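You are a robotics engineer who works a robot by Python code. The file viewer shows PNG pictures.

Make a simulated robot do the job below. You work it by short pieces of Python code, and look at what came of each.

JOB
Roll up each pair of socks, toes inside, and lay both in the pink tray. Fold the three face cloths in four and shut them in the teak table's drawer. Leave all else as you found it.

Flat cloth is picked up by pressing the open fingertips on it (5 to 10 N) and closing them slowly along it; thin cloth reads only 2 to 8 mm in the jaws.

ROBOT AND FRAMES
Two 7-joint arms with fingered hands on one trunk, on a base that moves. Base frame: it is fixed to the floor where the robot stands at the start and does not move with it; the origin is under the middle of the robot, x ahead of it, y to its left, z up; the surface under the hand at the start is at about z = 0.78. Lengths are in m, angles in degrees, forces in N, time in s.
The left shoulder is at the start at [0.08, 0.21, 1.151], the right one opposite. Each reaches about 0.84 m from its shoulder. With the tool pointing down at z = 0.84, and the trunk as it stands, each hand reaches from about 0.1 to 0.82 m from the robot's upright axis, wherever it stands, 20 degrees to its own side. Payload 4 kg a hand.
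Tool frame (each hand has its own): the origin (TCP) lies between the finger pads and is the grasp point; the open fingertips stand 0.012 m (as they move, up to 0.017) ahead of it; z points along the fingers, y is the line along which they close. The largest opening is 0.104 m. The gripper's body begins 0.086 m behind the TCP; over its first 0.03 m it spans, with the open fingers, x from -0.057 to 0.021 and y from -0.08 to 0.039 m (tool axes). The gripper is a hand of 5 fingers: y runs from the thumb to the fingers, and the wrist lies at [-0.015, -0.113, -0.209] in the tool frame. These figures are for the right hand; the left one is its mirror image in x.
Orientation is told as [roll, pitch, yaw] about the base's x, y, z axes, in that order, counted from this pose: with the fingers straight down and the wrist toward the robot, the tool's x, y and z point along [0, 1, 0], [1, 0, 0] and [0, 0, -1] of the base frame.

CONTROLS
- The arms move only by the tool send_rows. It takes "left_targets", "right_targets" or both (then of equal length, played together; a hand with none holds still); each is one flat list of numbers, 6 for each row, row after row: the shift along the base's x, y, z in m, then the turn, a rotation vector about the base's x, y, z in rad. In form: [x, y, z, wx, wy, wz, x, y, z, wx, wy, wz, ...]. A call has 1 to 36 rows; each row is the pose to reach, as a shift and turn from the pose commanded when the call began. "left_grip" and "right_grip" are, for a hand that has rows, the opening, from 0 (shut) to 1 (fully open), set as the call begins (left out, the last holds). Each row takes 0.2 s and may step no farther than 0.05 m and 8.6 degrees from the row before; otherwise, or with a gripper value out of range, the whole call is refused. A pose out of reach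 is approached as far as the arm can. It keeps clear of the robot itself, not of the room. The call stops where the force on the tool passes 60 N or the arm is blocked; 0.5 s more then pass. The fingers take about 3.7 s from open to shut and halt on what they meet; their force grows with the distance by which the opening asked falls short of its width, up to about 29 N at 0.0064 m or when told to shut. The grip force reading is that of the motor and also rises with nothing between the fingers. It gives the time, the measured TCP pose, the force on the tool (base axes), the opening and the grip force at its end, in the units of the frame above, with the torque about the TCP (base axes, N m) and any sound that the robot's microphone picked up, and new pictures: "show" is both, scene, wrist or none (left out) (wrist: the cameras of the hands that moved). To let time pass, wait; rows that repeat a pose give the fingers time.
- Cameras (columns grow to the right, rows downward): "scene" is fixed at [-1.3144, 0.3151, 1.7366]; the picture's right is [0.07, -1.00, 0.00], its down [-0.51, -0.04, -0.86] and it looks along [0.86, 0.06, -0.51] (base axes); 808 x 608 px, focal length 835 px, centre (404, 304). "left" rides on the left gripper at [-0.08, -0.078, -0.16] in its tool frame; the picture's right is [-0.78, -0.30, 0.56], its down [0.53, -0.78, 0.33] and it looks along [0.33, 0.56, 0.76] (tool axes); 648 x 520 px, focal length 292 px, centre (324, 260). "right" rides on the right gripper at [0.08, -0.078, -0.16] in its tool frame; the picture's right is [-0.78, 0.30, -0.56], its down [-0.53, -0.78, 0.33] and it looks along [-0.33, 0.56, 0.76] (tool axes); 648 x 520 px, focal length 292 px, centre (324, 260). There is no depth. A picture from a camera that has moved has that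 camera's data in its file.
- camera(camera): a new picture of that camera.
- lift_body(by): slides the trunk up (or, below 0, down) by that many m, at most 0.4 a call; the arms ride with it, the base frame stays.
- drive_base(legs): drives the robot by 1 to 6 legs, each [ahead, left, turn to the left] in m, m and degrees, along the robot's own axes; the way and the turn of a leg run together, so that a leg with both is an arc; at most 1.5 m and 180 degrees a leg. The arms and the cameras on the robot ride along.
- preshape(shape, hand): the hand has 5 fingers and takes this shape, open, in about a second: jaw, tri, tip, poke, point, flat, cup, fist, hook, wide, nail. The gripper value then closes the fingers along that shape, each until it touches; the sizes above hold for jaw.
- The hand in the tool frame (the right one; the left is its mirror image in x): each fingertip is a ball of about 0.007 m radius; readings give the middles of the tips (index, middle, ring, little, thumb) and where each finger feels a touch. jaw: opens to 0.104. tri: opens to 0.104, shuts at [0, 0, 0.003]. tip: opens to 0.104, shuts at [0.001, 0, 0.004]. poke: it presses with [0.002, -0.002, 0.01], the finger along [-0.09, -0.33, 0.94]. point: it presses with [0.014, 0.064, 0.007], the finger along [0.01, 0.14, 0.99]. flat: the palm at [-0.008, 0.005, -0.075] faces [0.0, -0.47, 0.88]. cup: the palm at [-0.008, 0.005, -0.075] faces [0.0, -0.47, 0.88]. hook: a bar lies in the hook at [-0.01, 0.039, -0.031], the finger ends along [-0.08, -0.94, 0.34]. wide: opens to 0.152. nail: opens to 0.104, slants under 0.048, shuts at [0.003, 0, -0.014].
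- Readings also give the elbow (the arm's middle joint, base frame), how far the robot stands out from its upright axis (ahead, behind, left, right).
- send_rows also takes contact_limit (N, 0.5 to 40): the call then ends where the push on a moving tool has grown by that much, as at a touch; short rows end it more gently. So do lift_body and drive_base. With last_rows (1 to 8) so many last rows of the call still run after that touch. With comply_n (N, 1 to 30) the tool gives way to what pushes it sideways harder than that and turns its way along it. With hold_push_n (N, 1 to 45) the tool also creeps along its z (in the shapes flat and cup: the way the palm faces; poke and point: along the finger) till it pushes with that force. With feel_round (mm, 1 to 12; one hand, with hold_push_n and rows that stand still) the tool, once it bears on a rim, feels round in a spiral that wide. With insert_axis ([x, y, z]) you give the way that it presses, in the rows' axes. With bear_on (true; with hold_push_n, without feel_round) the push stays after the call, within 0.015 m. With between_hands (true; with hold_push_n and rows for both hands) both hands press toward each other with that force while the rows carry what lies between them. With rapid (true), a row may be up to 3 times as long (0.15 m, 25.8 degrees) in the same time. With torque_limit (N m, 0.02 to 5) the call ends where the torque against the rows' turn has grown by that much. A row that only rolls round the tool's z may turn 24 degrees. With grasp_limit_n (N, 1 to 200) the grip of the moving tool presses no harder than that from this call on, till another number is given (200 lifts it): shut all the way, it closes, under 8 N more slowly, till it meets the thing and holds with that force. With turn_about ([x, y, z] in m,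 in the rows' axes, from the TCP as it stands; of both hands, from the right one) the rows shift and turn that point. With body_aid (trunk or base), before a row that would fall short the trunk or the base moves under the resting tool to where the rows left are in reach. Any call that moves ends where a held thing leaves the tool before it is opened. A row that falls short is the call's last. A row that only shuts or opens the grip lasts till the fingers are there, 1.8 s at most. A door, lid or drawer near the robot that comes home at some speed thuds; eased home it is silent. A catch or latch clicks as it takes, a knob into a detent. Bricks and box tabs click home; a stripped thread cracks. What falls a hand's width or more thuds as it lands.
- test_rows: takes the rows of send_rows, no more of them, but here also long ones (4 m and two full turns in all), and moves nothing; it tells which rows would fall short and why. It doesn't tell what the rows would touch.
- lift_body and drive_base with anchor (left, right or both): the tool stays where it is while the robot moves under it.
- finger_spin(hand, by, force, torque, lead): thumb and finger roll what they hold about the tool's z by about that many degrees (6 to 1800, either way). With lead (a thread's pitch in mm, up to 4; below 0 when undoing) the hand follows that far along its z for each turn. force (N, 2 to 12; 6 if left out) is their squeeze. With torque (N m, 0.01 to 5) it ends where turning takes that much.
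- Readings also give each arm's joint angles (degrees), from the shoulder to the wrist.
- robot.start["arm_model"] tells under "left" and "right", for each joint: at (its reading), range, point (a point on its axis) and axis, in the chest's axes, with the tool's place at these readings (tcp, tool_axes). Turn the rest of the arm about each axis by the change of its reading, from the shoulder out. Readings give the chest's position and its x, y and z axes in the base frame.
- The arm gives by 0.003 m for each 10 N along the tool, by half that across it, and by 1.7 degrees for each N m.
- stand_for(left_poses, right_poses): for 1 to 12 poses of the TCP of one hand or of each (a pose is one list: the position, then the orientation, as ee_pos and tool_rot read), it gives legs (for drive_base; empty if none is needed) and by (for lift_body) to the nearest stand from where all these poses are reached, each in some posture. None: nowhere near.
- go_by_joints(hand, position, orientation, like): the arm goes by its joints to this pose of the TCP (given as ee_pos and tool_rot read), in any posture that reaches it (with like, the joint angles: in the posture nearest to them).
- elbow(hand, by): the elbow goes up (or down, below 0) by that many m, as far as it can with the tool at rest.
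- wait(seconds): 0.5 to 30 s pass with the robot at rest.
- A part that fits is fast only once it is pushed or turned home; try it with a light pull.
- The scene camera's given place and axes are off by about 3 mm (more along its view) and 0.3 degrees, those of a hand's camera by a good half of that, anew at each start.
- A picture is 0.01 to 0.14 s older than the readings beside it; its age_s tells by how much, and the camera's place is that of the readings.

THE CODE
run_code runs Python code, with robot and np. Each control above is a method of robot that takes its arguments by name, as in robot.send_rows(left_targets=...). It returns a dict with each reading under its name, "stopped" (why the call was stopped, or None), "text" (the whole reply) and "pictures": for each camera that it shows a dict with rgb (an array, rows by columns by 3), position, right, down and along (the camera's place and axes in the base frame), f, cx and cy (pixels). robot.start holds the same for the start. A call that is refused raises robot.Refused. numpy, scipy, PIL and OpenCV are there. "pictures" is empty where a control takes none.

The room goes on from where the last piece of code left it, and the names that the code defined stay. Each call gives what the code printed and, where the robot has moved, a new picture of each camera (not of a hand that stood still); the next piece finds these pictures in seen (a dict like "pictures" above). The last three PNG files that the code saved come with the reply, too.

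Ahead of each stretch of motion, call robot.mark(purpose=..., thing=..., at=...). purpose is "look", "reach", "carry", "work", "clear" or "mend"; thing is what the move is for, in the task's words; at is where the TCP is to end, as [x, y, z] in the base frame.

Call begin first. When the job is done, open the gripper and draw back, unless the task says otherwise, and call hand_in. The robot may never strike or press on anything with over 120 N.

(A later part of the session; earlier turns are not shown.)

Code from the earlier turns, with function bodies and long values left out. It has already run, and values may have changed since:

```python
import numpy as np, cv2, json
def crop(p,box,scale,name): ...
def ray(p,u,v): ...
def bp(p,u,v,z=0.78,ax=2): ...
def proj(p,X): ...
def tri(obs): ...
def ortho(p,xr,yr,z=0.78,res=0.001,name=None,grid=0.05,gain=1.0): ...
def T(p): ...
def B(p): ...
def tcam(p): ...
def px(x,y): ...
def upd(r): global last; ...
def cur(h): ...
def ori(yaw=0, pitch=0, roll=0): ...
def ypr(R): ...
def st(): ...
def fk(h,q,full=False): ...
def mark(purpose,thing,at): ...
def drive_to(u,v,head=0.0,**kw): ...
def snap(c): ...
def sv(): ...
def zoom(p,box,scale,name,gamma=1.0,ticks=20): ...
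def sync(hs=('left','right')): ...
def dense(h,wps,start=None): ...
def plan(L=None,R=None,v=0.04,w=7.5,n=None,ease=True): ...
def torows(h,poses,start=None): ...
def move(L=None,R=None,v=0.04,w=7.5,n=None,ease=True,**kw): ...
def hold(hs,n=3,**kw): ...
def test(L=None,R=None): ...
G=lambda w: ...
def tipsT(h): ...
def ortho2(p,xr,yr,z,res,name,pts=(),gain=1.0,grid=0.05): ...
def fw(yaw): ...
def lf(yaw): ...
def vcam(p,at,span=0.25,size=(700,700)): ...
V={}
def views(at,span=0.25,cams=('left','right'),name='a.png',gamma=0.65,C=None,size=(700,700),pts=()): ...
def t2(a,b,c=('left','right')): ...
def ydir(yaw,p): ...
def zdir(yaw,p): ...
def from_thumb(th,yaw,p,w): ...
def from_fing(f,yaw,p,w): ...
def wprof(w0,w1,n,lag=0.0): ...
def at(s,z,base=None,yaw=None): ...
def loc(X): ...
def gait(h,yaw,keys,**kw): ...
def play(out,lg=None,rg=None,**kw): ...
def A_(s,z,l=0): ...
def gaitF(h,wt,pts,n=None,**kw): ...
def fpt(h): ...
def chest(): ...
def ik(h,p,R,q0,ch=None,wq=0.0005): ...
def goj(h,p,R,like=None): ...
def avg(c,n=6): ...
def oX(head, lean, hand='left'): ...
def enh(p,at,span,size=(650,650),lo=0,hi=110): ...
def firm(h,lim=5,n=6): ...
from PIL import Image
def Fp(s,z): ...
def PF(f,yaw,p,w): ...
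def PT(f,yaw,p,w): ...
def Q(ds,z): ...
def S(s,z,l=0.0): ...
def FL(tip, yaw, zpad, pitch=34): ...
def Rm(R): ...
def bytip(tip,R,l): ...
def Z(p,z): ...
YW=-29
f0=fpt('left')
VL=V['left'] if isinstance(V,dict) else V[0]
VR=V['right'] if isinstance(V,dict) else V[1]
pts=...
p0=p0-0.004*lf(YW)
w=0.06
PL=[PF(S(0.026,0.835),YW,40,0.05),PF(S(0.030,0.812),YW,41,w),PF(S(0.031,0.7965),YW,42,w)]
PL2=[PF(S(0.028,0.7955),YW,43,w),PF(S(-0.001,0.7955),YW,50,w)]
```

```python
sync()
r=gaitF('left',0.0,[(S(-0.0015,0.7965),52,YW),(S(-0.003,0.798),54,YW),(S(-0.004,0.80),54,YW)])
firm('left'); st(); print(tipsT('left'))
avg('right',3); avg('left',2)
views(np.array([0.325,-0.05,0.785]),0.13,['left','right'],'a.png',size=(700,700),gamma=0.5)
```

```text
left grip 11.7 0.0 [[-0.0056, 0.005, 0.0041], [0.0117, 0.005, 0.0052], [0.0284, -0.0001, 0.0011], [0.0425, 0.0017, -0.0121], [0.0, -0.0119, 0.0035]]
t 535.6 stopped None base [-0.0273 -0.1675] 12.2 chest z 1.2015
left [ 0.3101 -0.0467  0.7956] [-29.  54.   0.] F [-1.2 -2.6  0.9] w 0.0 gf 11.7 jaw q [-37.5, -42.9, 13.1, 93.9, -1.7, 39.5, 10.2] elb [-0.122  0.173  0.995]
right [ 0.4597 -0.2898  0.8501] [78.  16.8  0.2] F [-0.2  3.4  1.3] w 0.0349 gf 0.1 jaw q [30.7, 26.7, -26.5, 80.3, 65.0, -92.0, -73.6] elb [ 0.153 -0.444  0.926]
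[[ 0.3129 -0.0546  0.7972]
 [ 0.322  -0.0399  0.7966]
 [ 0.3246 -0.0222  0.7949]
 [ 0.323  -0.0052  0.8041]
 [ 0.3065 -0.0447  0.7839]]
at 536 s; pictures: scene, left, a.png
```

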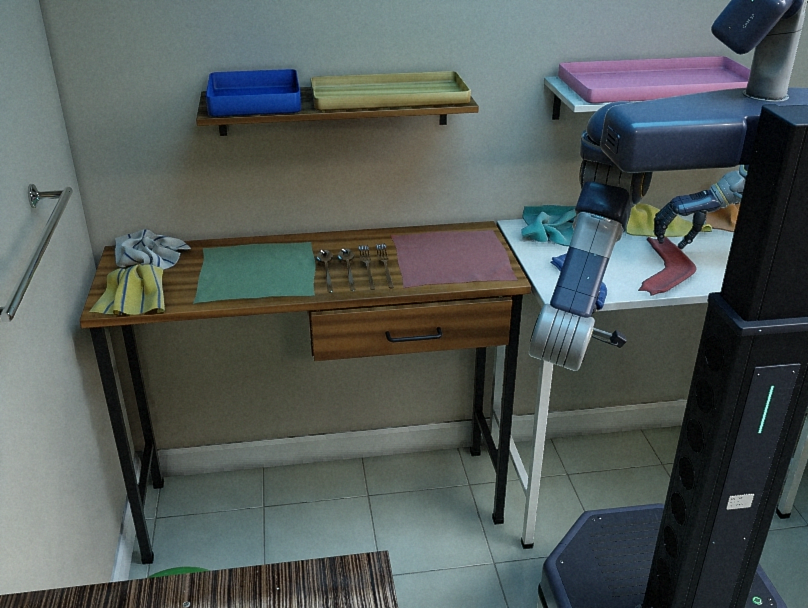

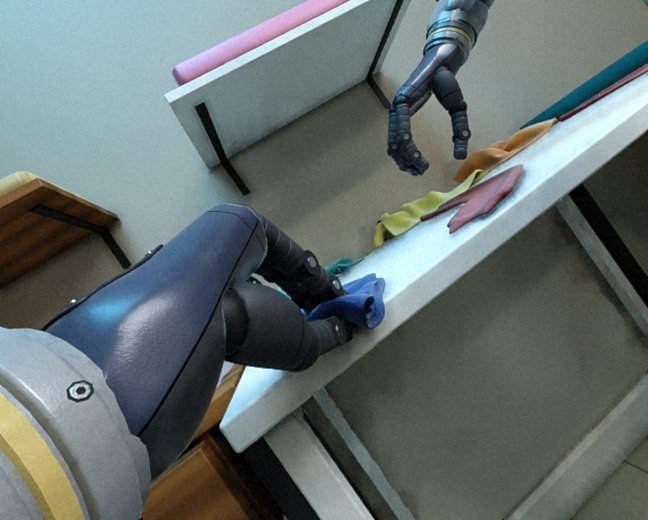

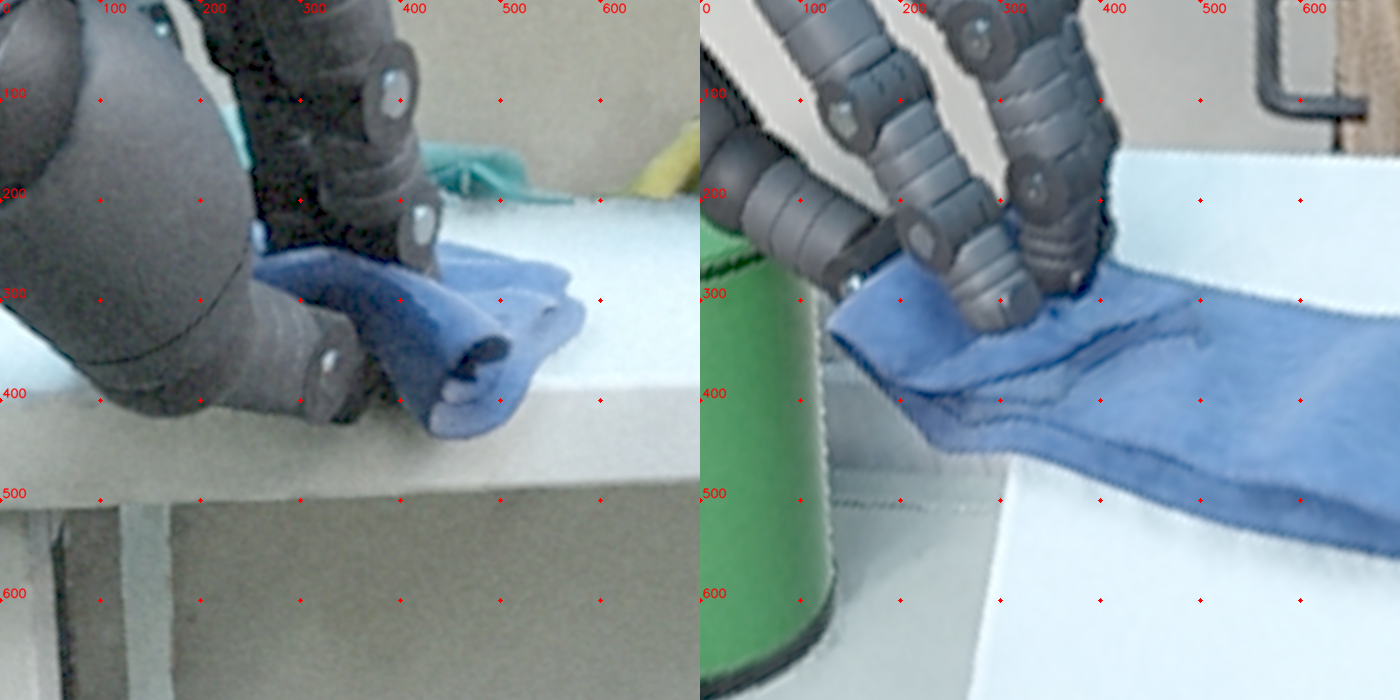

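```python
sync()
mark('work','blue socks',tuple(S(0.052,0.812)))
flip=[(S(-0.012,0.812),ori(YW,38)),(S(-0.002,0.825),ori(YW,10)),(S(0.014,0.828),ori(YW,-20)),(S(0.036,0.822),ori(YW,-40)),(S(0.052,0.812),ori(YW,-52))]
print(test(L=flip))
r=move(L=flip,v=0.02); st(); print(tipsT('left'))
avg('right',4); avg('left',3)
views(np.array([0.36,-0.07,0.795]),0.13,['left','right'],'b.png',size=(700,700),gamma=0.5)
```

```text
every row is in reach
left fingertips at the last pose, as now bent (base frame): [[0.371, -0.006, 0.805], [0.377, 0.012, 0.805], [0.381, 0.03, 0.812], [0.397, 0.041, 0.818], [0.364, 0.004, 0.819]]
None
t 540.2 stopped None base [-0.0273 -0.1674] 12.2 chest z 1.2007
left [ 0.3662 -0.0788  0.8125] [-29.1 -51.8  -0.2] F [ 0.  -0.3 -1.7] w 0.0 gf 11.6 jaw q [-52.3, 42.0, 54.3, 72.7, -40.7, -111.6, -30.3] elb [ 0.159 -0.118  0.97 ]
right [ 0.4599 -0.2904  0.8499] [78.  16.8  0.2] F [-0.6  3.4  0.7] w 0.0349 gf 0.0 jaw q [30.8, 26.6, -26.5, 80.7, 65.0, -92.1, -73.4] elb [ 0.152 -0.444  0.924]
[[ 0.3612 -0.0865  0.8055]
 [ 0.3708 -0.0689  0.8056]
 [ 0.3792 -0.0535  0.8118]
 [ 0.396  -0.0467  0.8186]
 [ 0.3568 -0.0743  0.8191]]
at 541 s; pictures: scene, left, b.png
```

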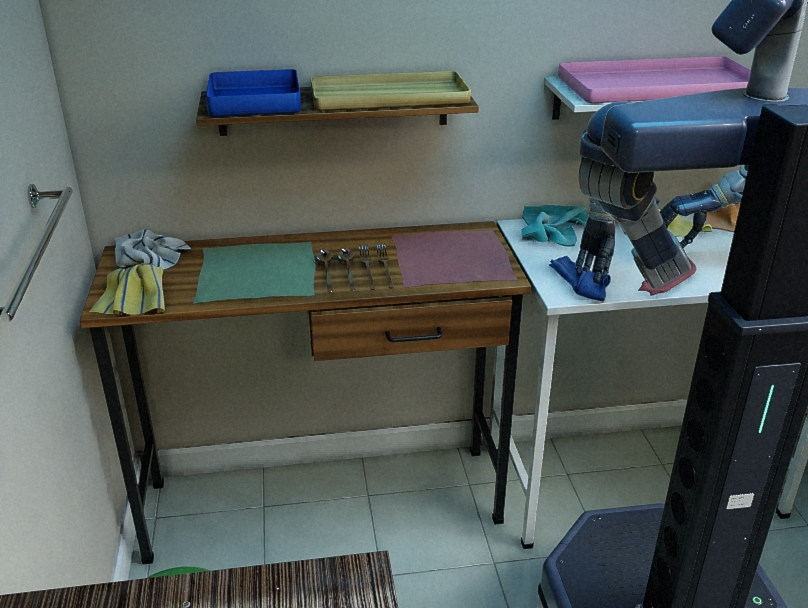

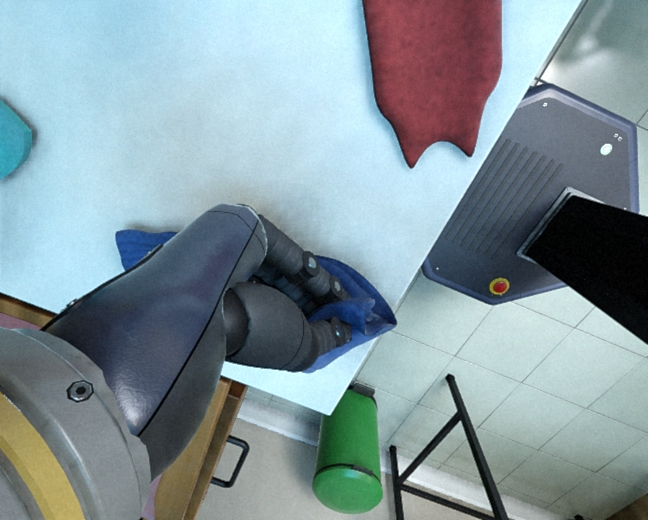

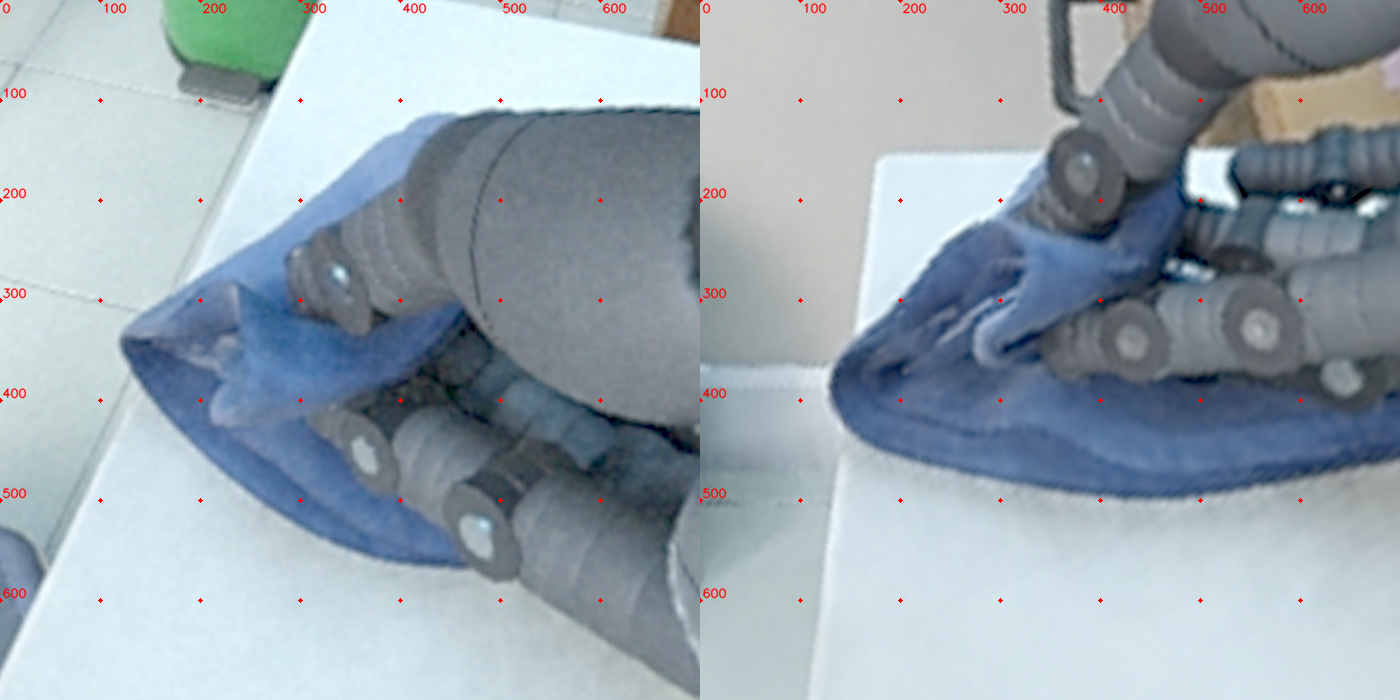

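```python
sync()
th=tipsT('left')[4]; s_th=(th-p0)@fw(YW); print(th,s_th)
mark('work','blue socks',tuple(S(0.06,0.805)))
r=gait('left',YW,[(0.036,[(S(s_th+0.001,0.819),-34,),(S(s_th+0.002,0.815),-15),(S(s_th+0.002,0.808),3),(S(s_th+0.002,0.7985),16)])]); st(); print(tipsT('left'))
avg('right',2); avg('left',2)
views(np.array([0.365,-0.075,0.79]),0.13,['left','right'],'a.png',size=(700,700),gamma=0.5)
```

```text
[ 0.3568 -0.0743  0.8191] 0.042723907396661126
t 543.9 stopped None base [-0.0273 -0.1674] 12.2 chest z 1.2012
left [ 0.3788 -0.084   0.8093] [-28.9  15.9  -0. ] F [ 0.7 -2.1  2.1] w 0.0357 gf 0.1 jaw q [-77.5, -29.5, 44.9, 114.7, 9.7, -40.5, 13.3] elb [0.006 0.197 0.947]
right [ 0.4595 -0.2896  0.8501] [78.  16.8  0.2] F [-0.6  3.1  0.2] w 0.0349 gf 0.0 jaw q [30.7, 26.7, -26.5, 80.4, 65.0, -92.0, -73.5] elb [ 0.153 -0.444  0.925]
[[ 0.3986 -0.1014  0.8123]
 [ 0.4062 -0.0869  0.8127]
 [ 0.4132 -0.0707  0.8158]
 [ 0.4191 -0.0579  0.8285]
 [ 0.3574 -0.0725  0.7988]]
at 544 s; pictures: scene, left, a.png
```

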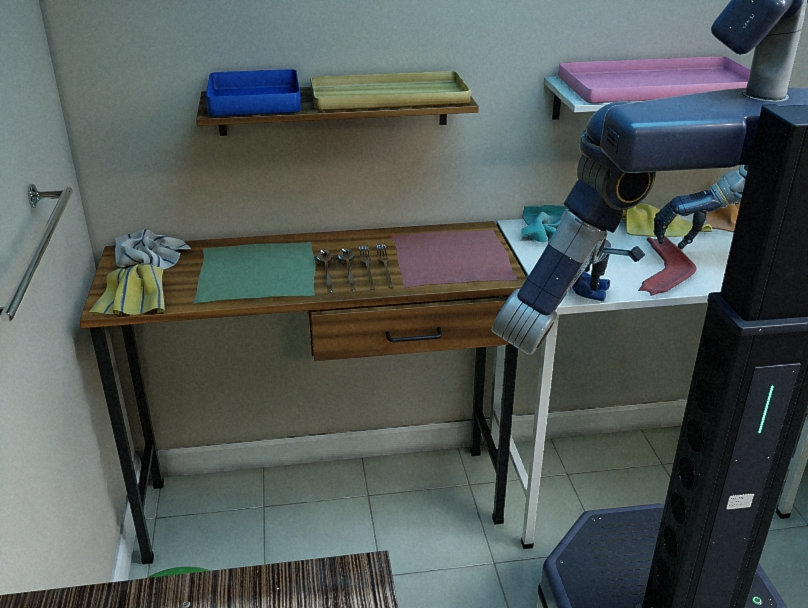

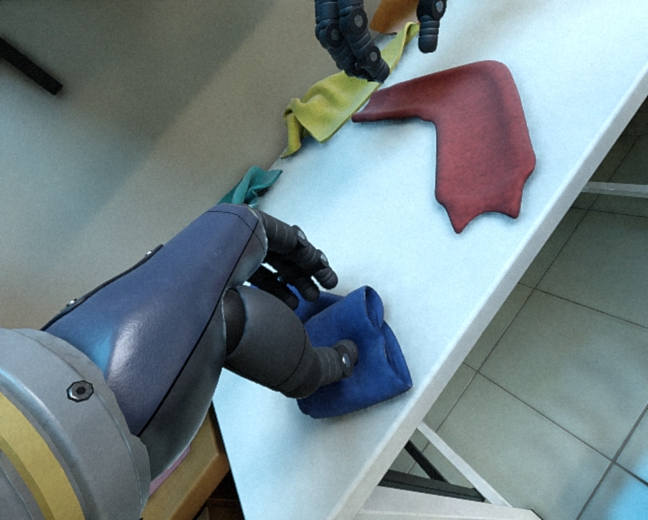

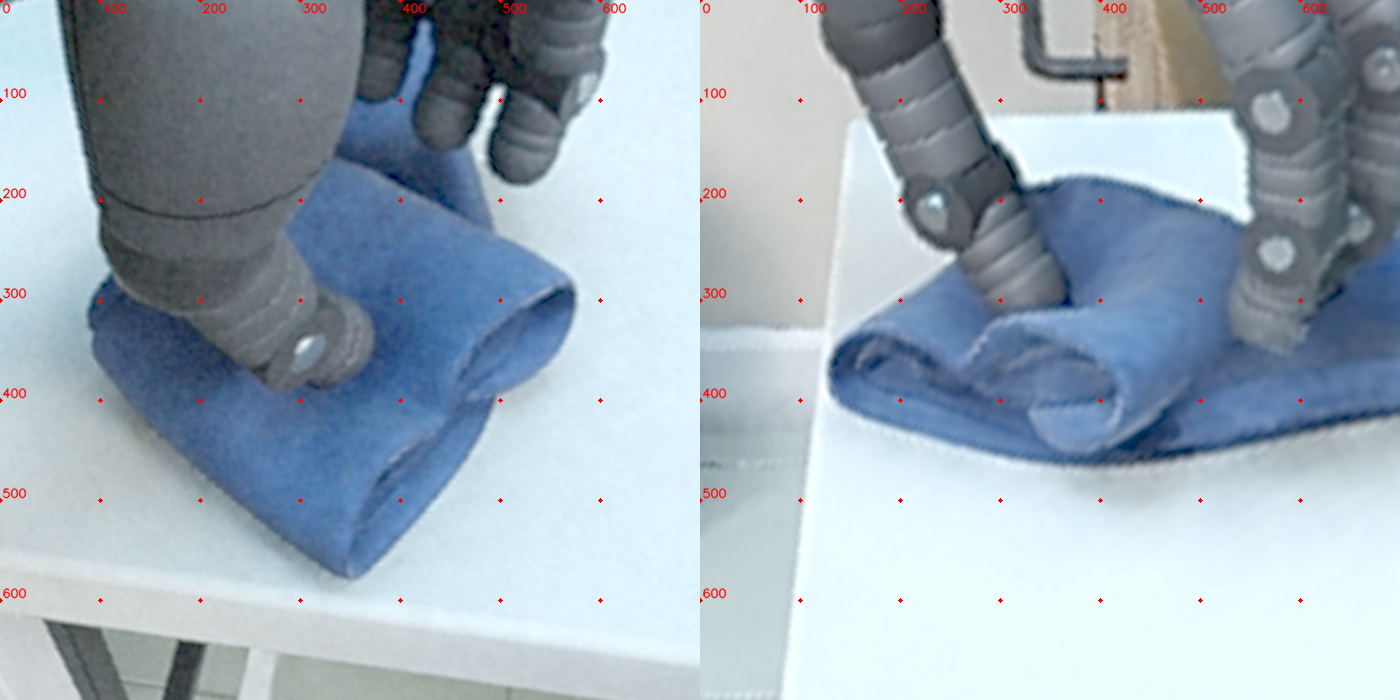

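```python
sync()
mark('reach','blue socks',tuple(S(0.0,0.83)))
PL=[PT(S(s_th+0.002,0.826),YW,20,0.036),PT(S(-0.015,0.822),YW,38,0.04)]
r=move(L=PL,v=0.02,lg=G(0.04)); st()
avg('right',4); avg('left',3)
views(np.array([0.37,-0.075,0.79]),0.14,['left','right'],'b.png',size=(700,700),gamma=0.5)
ortho2(avg('right',3),(0.29,0.60),(-0.18,0.05),0.787,0.0005,'a.png',gain=1.3)
```

```text
t 545.8 stopped None base [-0.0273 -0.1675] 12.2 chest z 1.2012
left [ 0.3249 -0.0557  0.8398] [-28.9  38.    0.1] F [ 0.3 -2.1 -1.4] w 0.0401 gf 0.0 jaw q [-44.4, -47.0, 17.8, 116.8, -5.9, 3.6, 19.1] elb [-0.116  0.202  1.011]
right [ 0.4598 -0.2898  0.85  ] [78.  16.8  0.2] F [-0.7  3.  -0.1] w 0.0349 gf 0.2 jaw q [30.7, 26.7, -26.5, 80.3, 65.0, -92.0, -73.5] elb [ 0.153 -0.444  0.925]
at 546 s; pictures: scene, left, b.png, a.png
```

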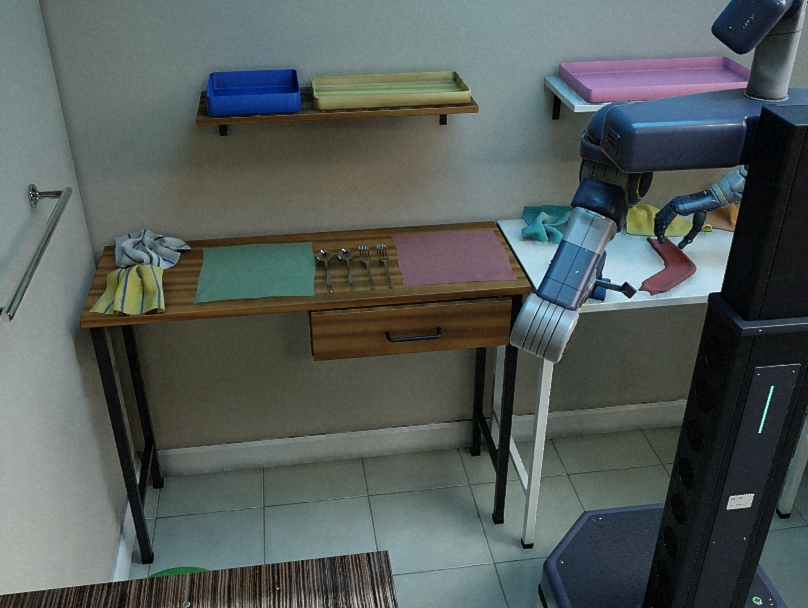

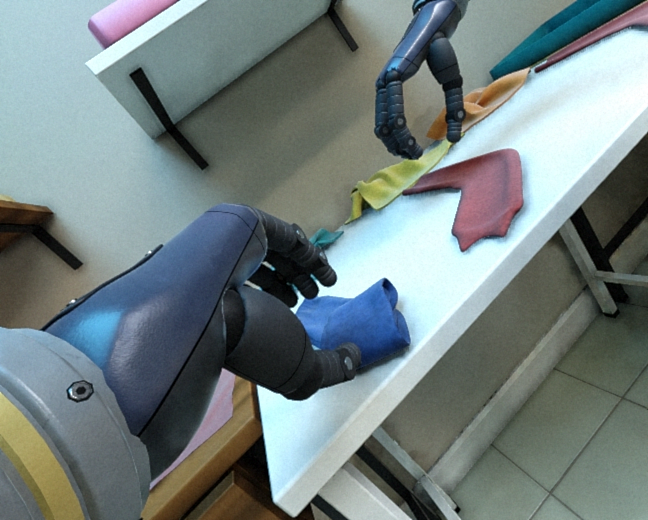

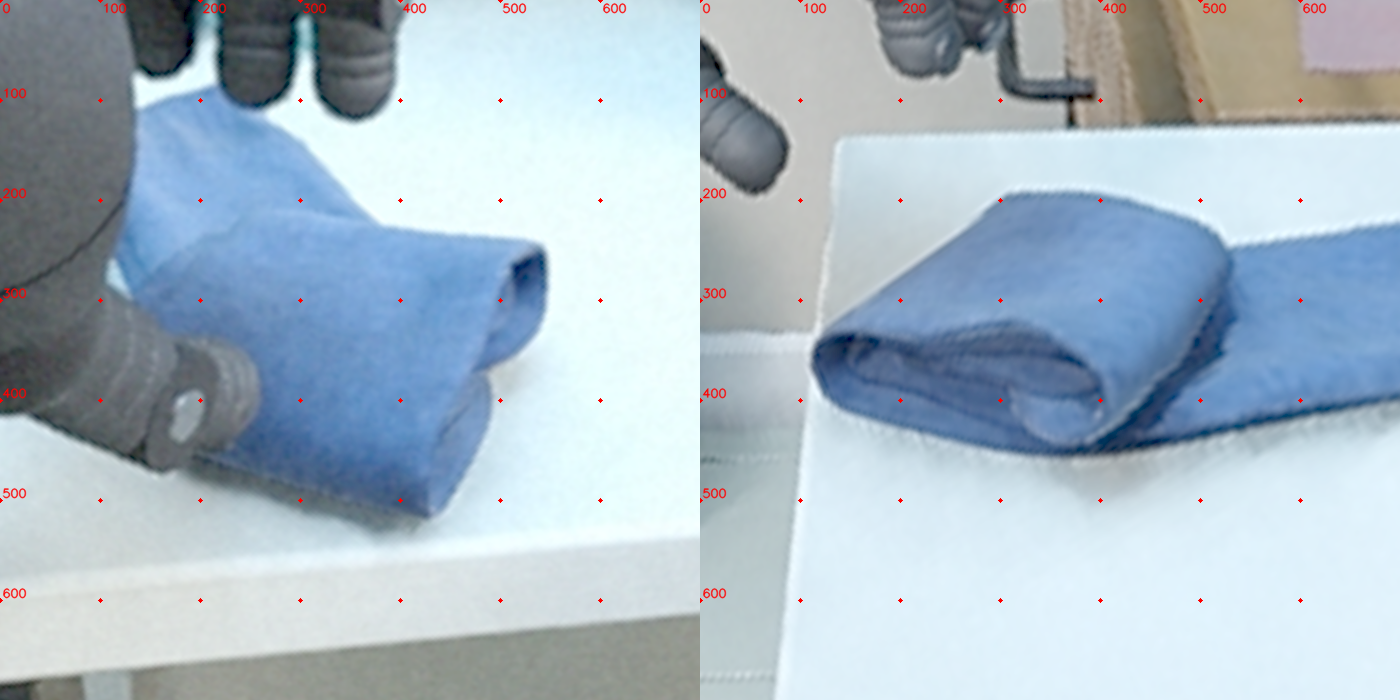

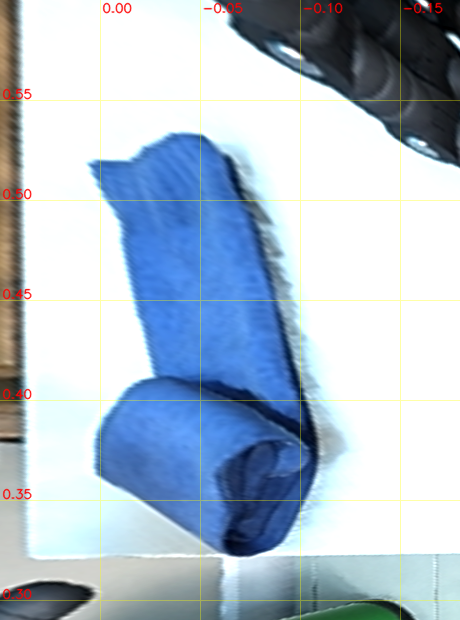

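```python
VL=V['left'] if isinstance(V,dict) else V[0]; VR=V['right'] if isinstance(V,dict) else V[1]
pts=[t2((430,500),(812-700,358)),t2((545,262),(1105-700,390)),t2((255,210),(1200-700,222))]
pts+=[bp(VL,200,455,0.783),bp(VL,320,490,0.783),bp(VL,430,517,0.783),bp(VR,1005-700,193,0.803),bp(VR,1230-700,265,0.797)]
for a_ in pts: print(a_.round(3),round((a_-p0)@fw(YW),4),round((a_-p0)@lf(YW),4))
```

```text
[ 0.3216 -0.0814  0.7907] err 0.0026
[ 0.3777 -0.1152  0.8046] err 0.0011
[ 0.4009 -0.058   0.8086] err 0.0008
[ 0.322 -0.081  0.791] 0.0153 -0.0245
[ 0.378 -0.115  0.805] 0.0808 -0.0269
[ 0.401 -0.058  0.809] 0.0734 0.0343
[ 0.347 -0.044  0.783] 0.0193 0.02
[ 0.333 -0.065  0.783] 0.0177 -0.0048
[ 0.323 -0.083  0.783] 0.0176 -0.0255
[ 0.362 -0.03   0.803] 0.0258 0.0399
[ 0.408 -0.054  0.797] 0.0779 0.0418
at 546 s; pictures: none, as the robot has not moved
```

```python
sync()
p0=p0+0.003*lf(YW); p0=p0+((0.322-p0[0])/np.cos(np.radians(YW)))*fw(YW); print(p0)
s_r=(np.array([0.333,-0.065,0])-p0)@fw(YW); print(s_r)
w=0.062
PL=[PF(S(s_r+0.024,0.84),YW,32,0.05),PF(S(s_r+0.027,0.815),YW,28,w),PF(S(s_r+0.028,0.8005),YW,29,w)]
PL2=[PF(S(s_r+0.025,0.7995),YW,31,w),PF(S(0.02,0.7995),YW,40,w),PF(S(-0.001,0.7995),YW,49,w)]
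for p_,R_ in PL+PL2: print((p_-(w/2+0.007)*Rm(R_)[:,1]).round(3))
print(test(L=PL+PL2))
```

```text
[ 0.322  -0.0501  0.    ]
0.016823461651021974
[ 0.304 -0.04   0.806]
[ 0.3   -0.038  0.783]
[ 0.301 -0.038  0.767]
[ 0.299 -0.038  0.764]
[ 0.286 -0.03   0.753]
[ 0.275 -0.024  0.744]
every row is in reach
left fingertips at the last pose, as now bent (base frame): [[0.315, 0.017, 0.791], [0.32, 0.033, 0.791], [0.323, 0.05, 0.795], [0.319, 0.066, 0.803], [0.282, 0.032, 0.75]]
None
at 546 s; pictures: scene
```

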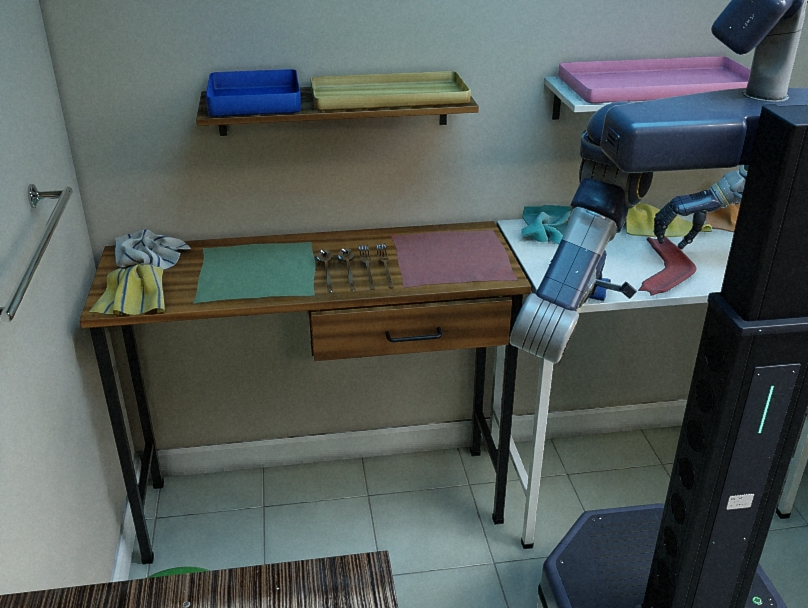

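```python
p0=p0+np.array([0,-0.012,0])
PL2=[PL2[0],PF(S(0.02,0.7995,0.005),YW,40,w),PF(S(-0.001,0.7995),YW,49,w)]
mark('reach','blue socks',tuple(S(-0.008,0.793)))
r=move(L=PL,v=0.012,lg=G(w)); st()
r=move(L=PL2,v=0.01); st()
avg('right',2); avg('left',2)
views(np.array([0.325,-0.06,0.785]),0.13,['left','right'],'a.png',size=(700,700),gamma=0.5)
```

```text
t 547.5 stopped None base [-0.0273 -0.1674] 12.2 chest z 1.2012
left [ 0.3299 -0.0541  0.7864] [-29.1  29.    0.1] F [-2.1 -0.7  0.1] w 0.0609 gf 0.0 jaw q [-51.8, -42.8, 21.1, 111.3, -4.4, -5.4, 20.0] elb [-0.086  0.209  0.994]
right [ 0.4597 -0.2897  0.8501] [78.  16.8  0.2] F [-0.7  2.8 -0.1] w 0.0349 gf 0.0 jaw q [30.7, 26.7, -26.5, 80.4, 65.0, -92.0, -73.5] elb [ 0.153 -0.444  0.925]
t 549.2 stopped None base [-0.0273 -0.1675] 12.2 chest z 1.2012
left [ 0.2961 -0.0476  0.7738] [-29.   48.9  -0.1] F [-0.9 -2.2  2.7] w 0.0615 gf 0.1 jaw q [-34.2, -43.8, 11.2, 94.1, -6.3, 35.7, 12.7] elb [-0.132  0.165  0.998]
right [ 0.4597 -0.2899  0.8501] [78.  16.8  0.2] F [-0.7  2.9 -0.1] w 0.0349 gf 0.0 jaw q [30.7, 26.7, -26.5, 80.3, 65.0, -92.0, -73.5] elb [ 0.153 -0.444  0.925]
at 551 s; pictures: scene, left, a.png
```

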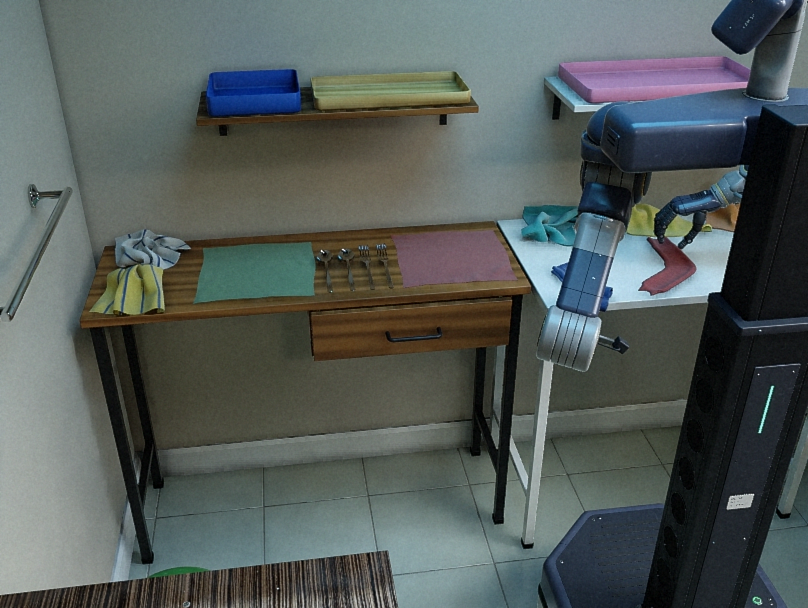

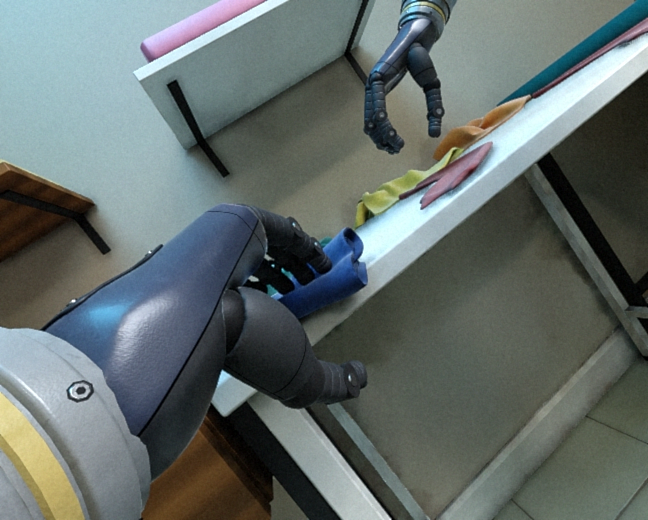

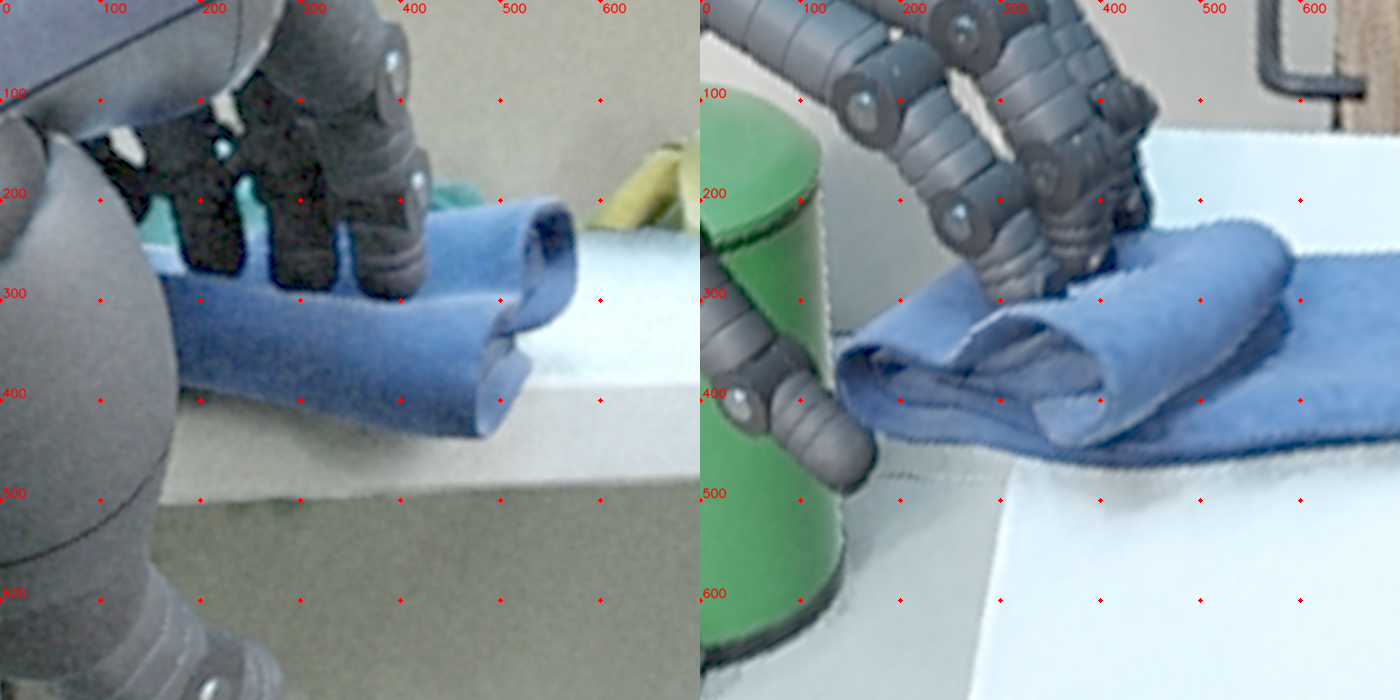

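```python
sync()
r=gaitF('left',0.0,[(S(-0.0015,0.80),52,YW),(S(-0.003,0.8015),54,YW),(S(-0.004,0.803),54,YW)])
firm('left'); st(); print(tipsT('left'))
avg('right',3); avg('left',2)
views(np.array([0.33,-0.06,0.785]),0.13,['left','right'],'a.png',size=(700,700),gamma=0.5)
ortho2(avg('right',3),(0.27,0.56),(-0.16,0.05),0.787,0.0005,'b.png',gain=1.3)
```

```text
left grip 12.5 0.0 [[-0.0059, 0.0057, 0.0052], [0.0106, 0.0046, 0.0048], [0.0281, -0.0004, -0.0004], [0.0419, 0.0019, -0.0116], [0.0004, -0.0126, 0.0039]]
t 553.7 stopped None base [-0.0273 -0.1674] 12.2 chest z 1.2012
left [ 0.3121 -0.0567  0.799 ] [-29.3  53.9   0.3] F [-2.7 -2.3  1.4] w 0.0 gf 12.5 jaw q [-33.8, -41.9, 11.4, 95.0, -6.2, 38.0, 12.4] elb [-0.127  0.16   0.991]
right [ 0.4597 -0.2898  0.8501] [78.  16.8  0.2] F [-0.7  2.9  0. ] w 0.0349 gf 0.0 jaw q [30.7, 26.7, -26.5, 80.3, 65.0, -92.0, -73.5] elb [ 0.153 -0.444  0.925]
[[ 0.3158 -0.0656  0.8005]
 [ 0.323  -0.0507  0.7999]
 [ 0.3253 -0.0319  0.799 ]
 [ 0.3252 -0.0161  0.8075]
 [ 0.3086 -0.0543  0.7865]]
at 554 s; pictures: scene, left, a.png, b.png
```

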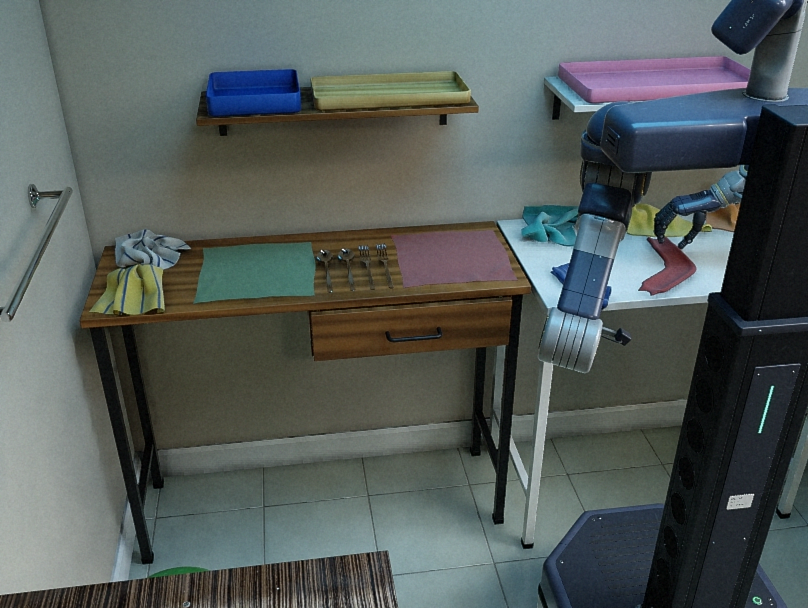

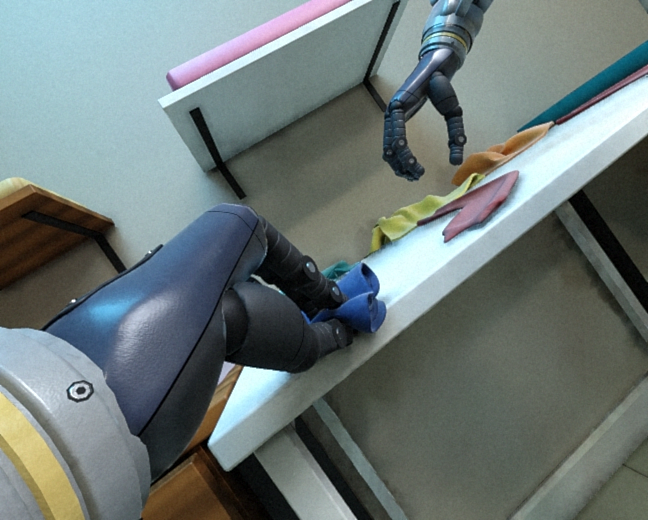

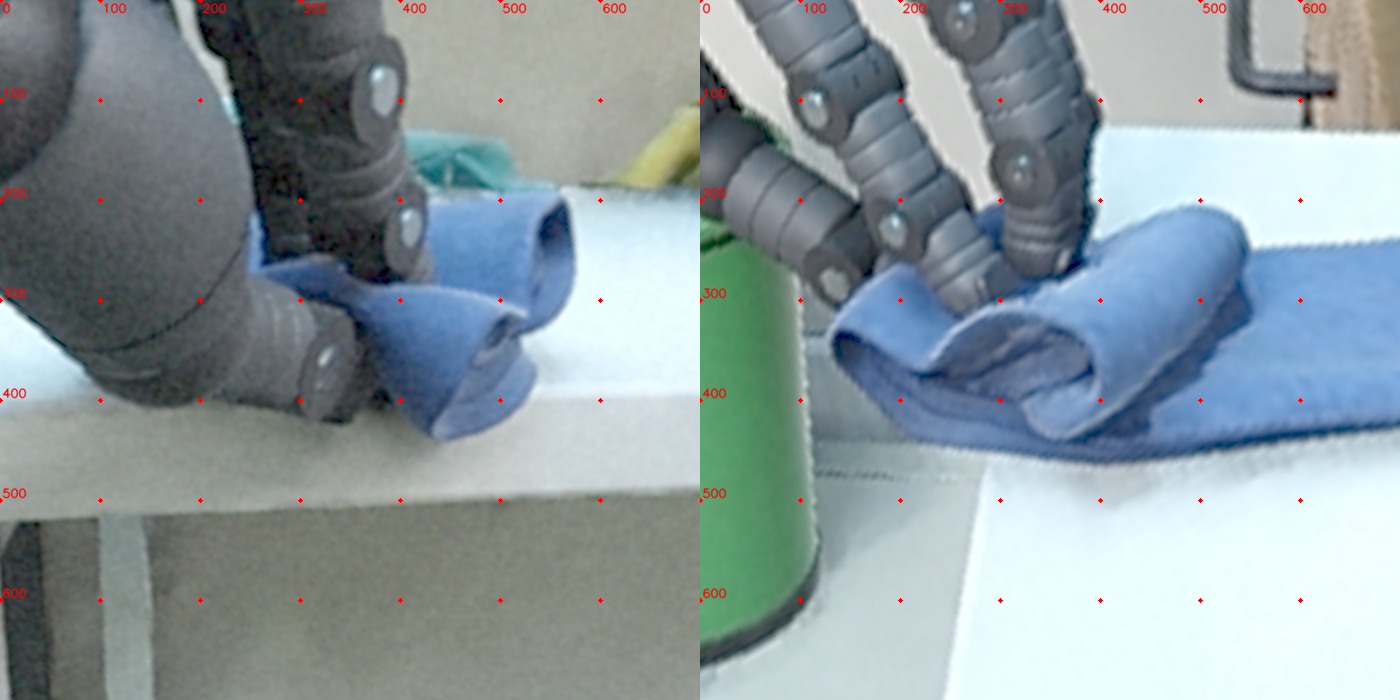

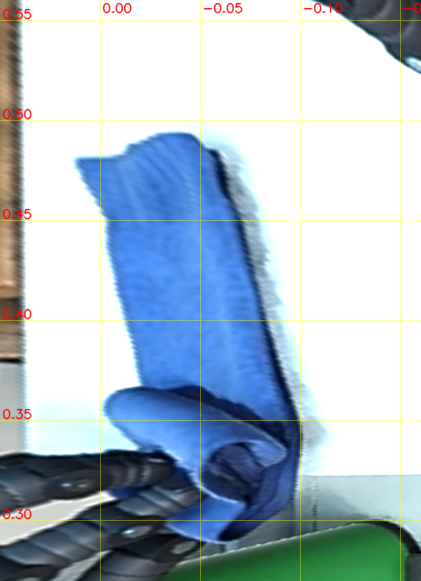

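```python
st()
```

```text
t 553.7 stopped None base [-0.0273 -0.1674] 12.2 chest z 1.2012
left [ 0.3121 -0.0567  0.799 ] [-29.3  53.9   0.3] F [-2.7 -2.3  1.4] w 0.0 gf 12.5 jaw q [-33.8, -41.9, 11.4, 95.0, -6.2, 38.0, 12.4] elb [-0.127  0.16   0.991]
right [ 0.4597 -0.2898  0.8501] [78.  16.8  0.2] F [-0.7  2.9  0. ] w 0.0349 gf 0.0 jaw q [30.7, 26.7, -26.5, 80.3, 65.0, -92.0, -73.5] elb [ 0.153 -0.444  0.925]
at 554 s; pictures: none, as the robot has not moved
```

```python
C=views([0.39,-0.05,0.79],span=0.3,cams=('left','right','scene'),name='a.png',size=(600,600))
Image.fromarray(C['scene']['rgb']).save('b.png')
```

```text
at 554 s; pictures: a.png, b.png
```

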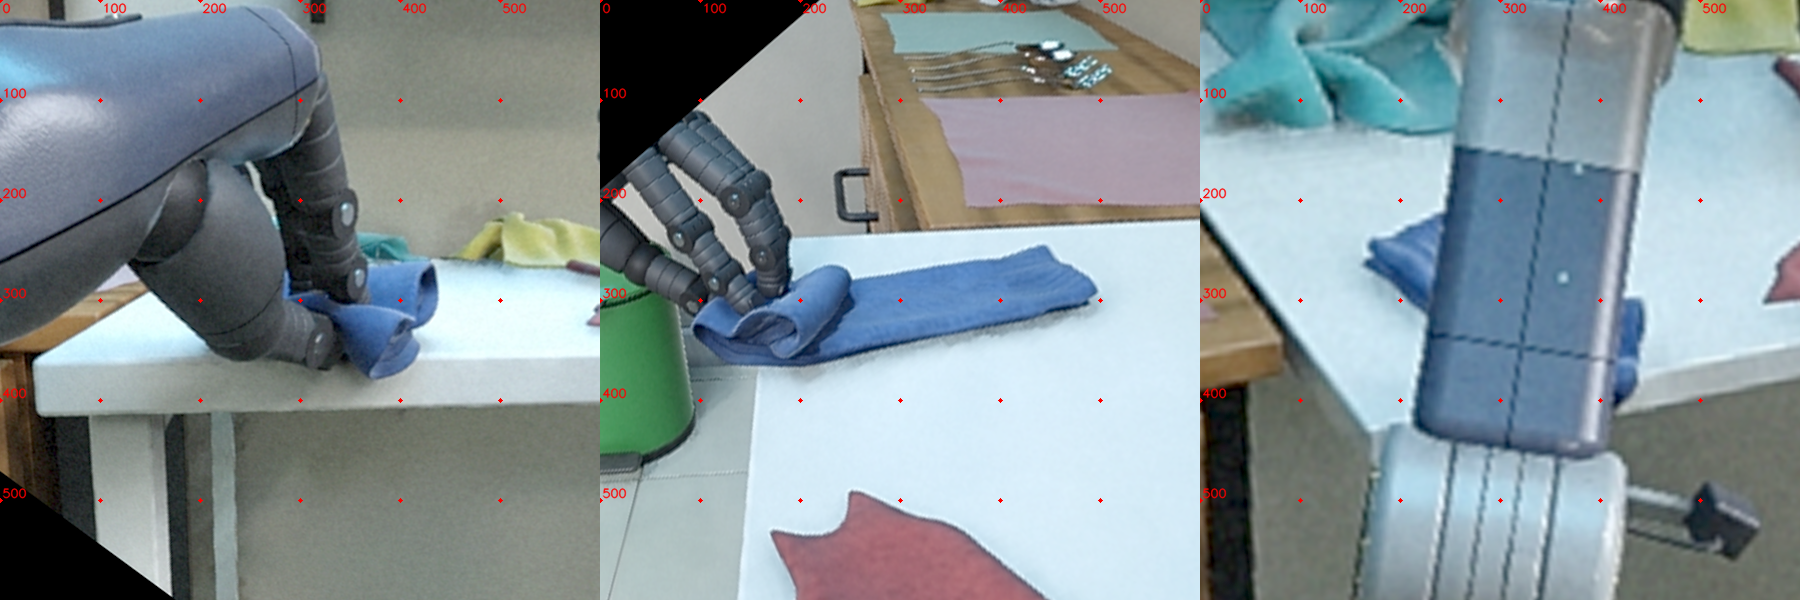

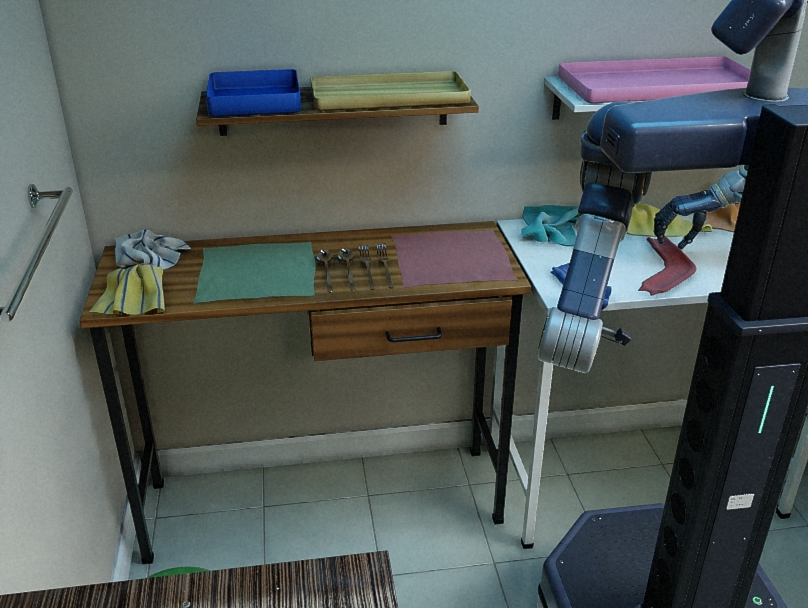

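```python
A=np.array
W=[(A([0.312,-0.057,0.816]),ori(-26,38)),(A([0.322,-0.058,0.833]),ori(-18,10)),(A([0.34,-0.058,0.836]),ori(-8,-22)),(A([0.368,-0.055,0.828]),ori(2,-42))]
test(L=W)
mark('work','blue socks',W[-1][0])
move(L=W,v=0.012,w=7);st()
C=views([0.39,-0.05,0.80],span=0.22,cams=('left','right'),name='a.png')
```

```text
every row is in reach
left fingertips at the last pose, as now bent (base frame): [[0.374, 0.018, 0.822], [0.37, 0.036, 0.82], [0.365, 0.052, 0.828], [0.37, 0.068, 0.836], [0.36, 0.022, 0.833]]
t 558.0 stopped None base [-0.0273 -0.1674] 12.2 chest z 1.2011
left [ 0.3684 -0.0552  0.8277] [  1.6 -41.9  -0.2] F [ 0.8 -1.2 -1.6] w 0.0 gf 11.7 jaw q [-44.7, 31.4, 45.2, 88.9, -23.3, -115.3, -3.0] elb [ 0.148 -0.067  0.938]
right [ 0.4599 -0.2902  0.8499] [78.  16.8  0.2] F [-0.5  3.5 -0.4] w 0.0349 gf 0.1 jaw q [30.8, 26.6, -26.5, 80.6, 65.0, -92.1, -73.5] elb [ 0.152 -0.444  0.925]
at 560 s; pictures: scene, left, a.png
```

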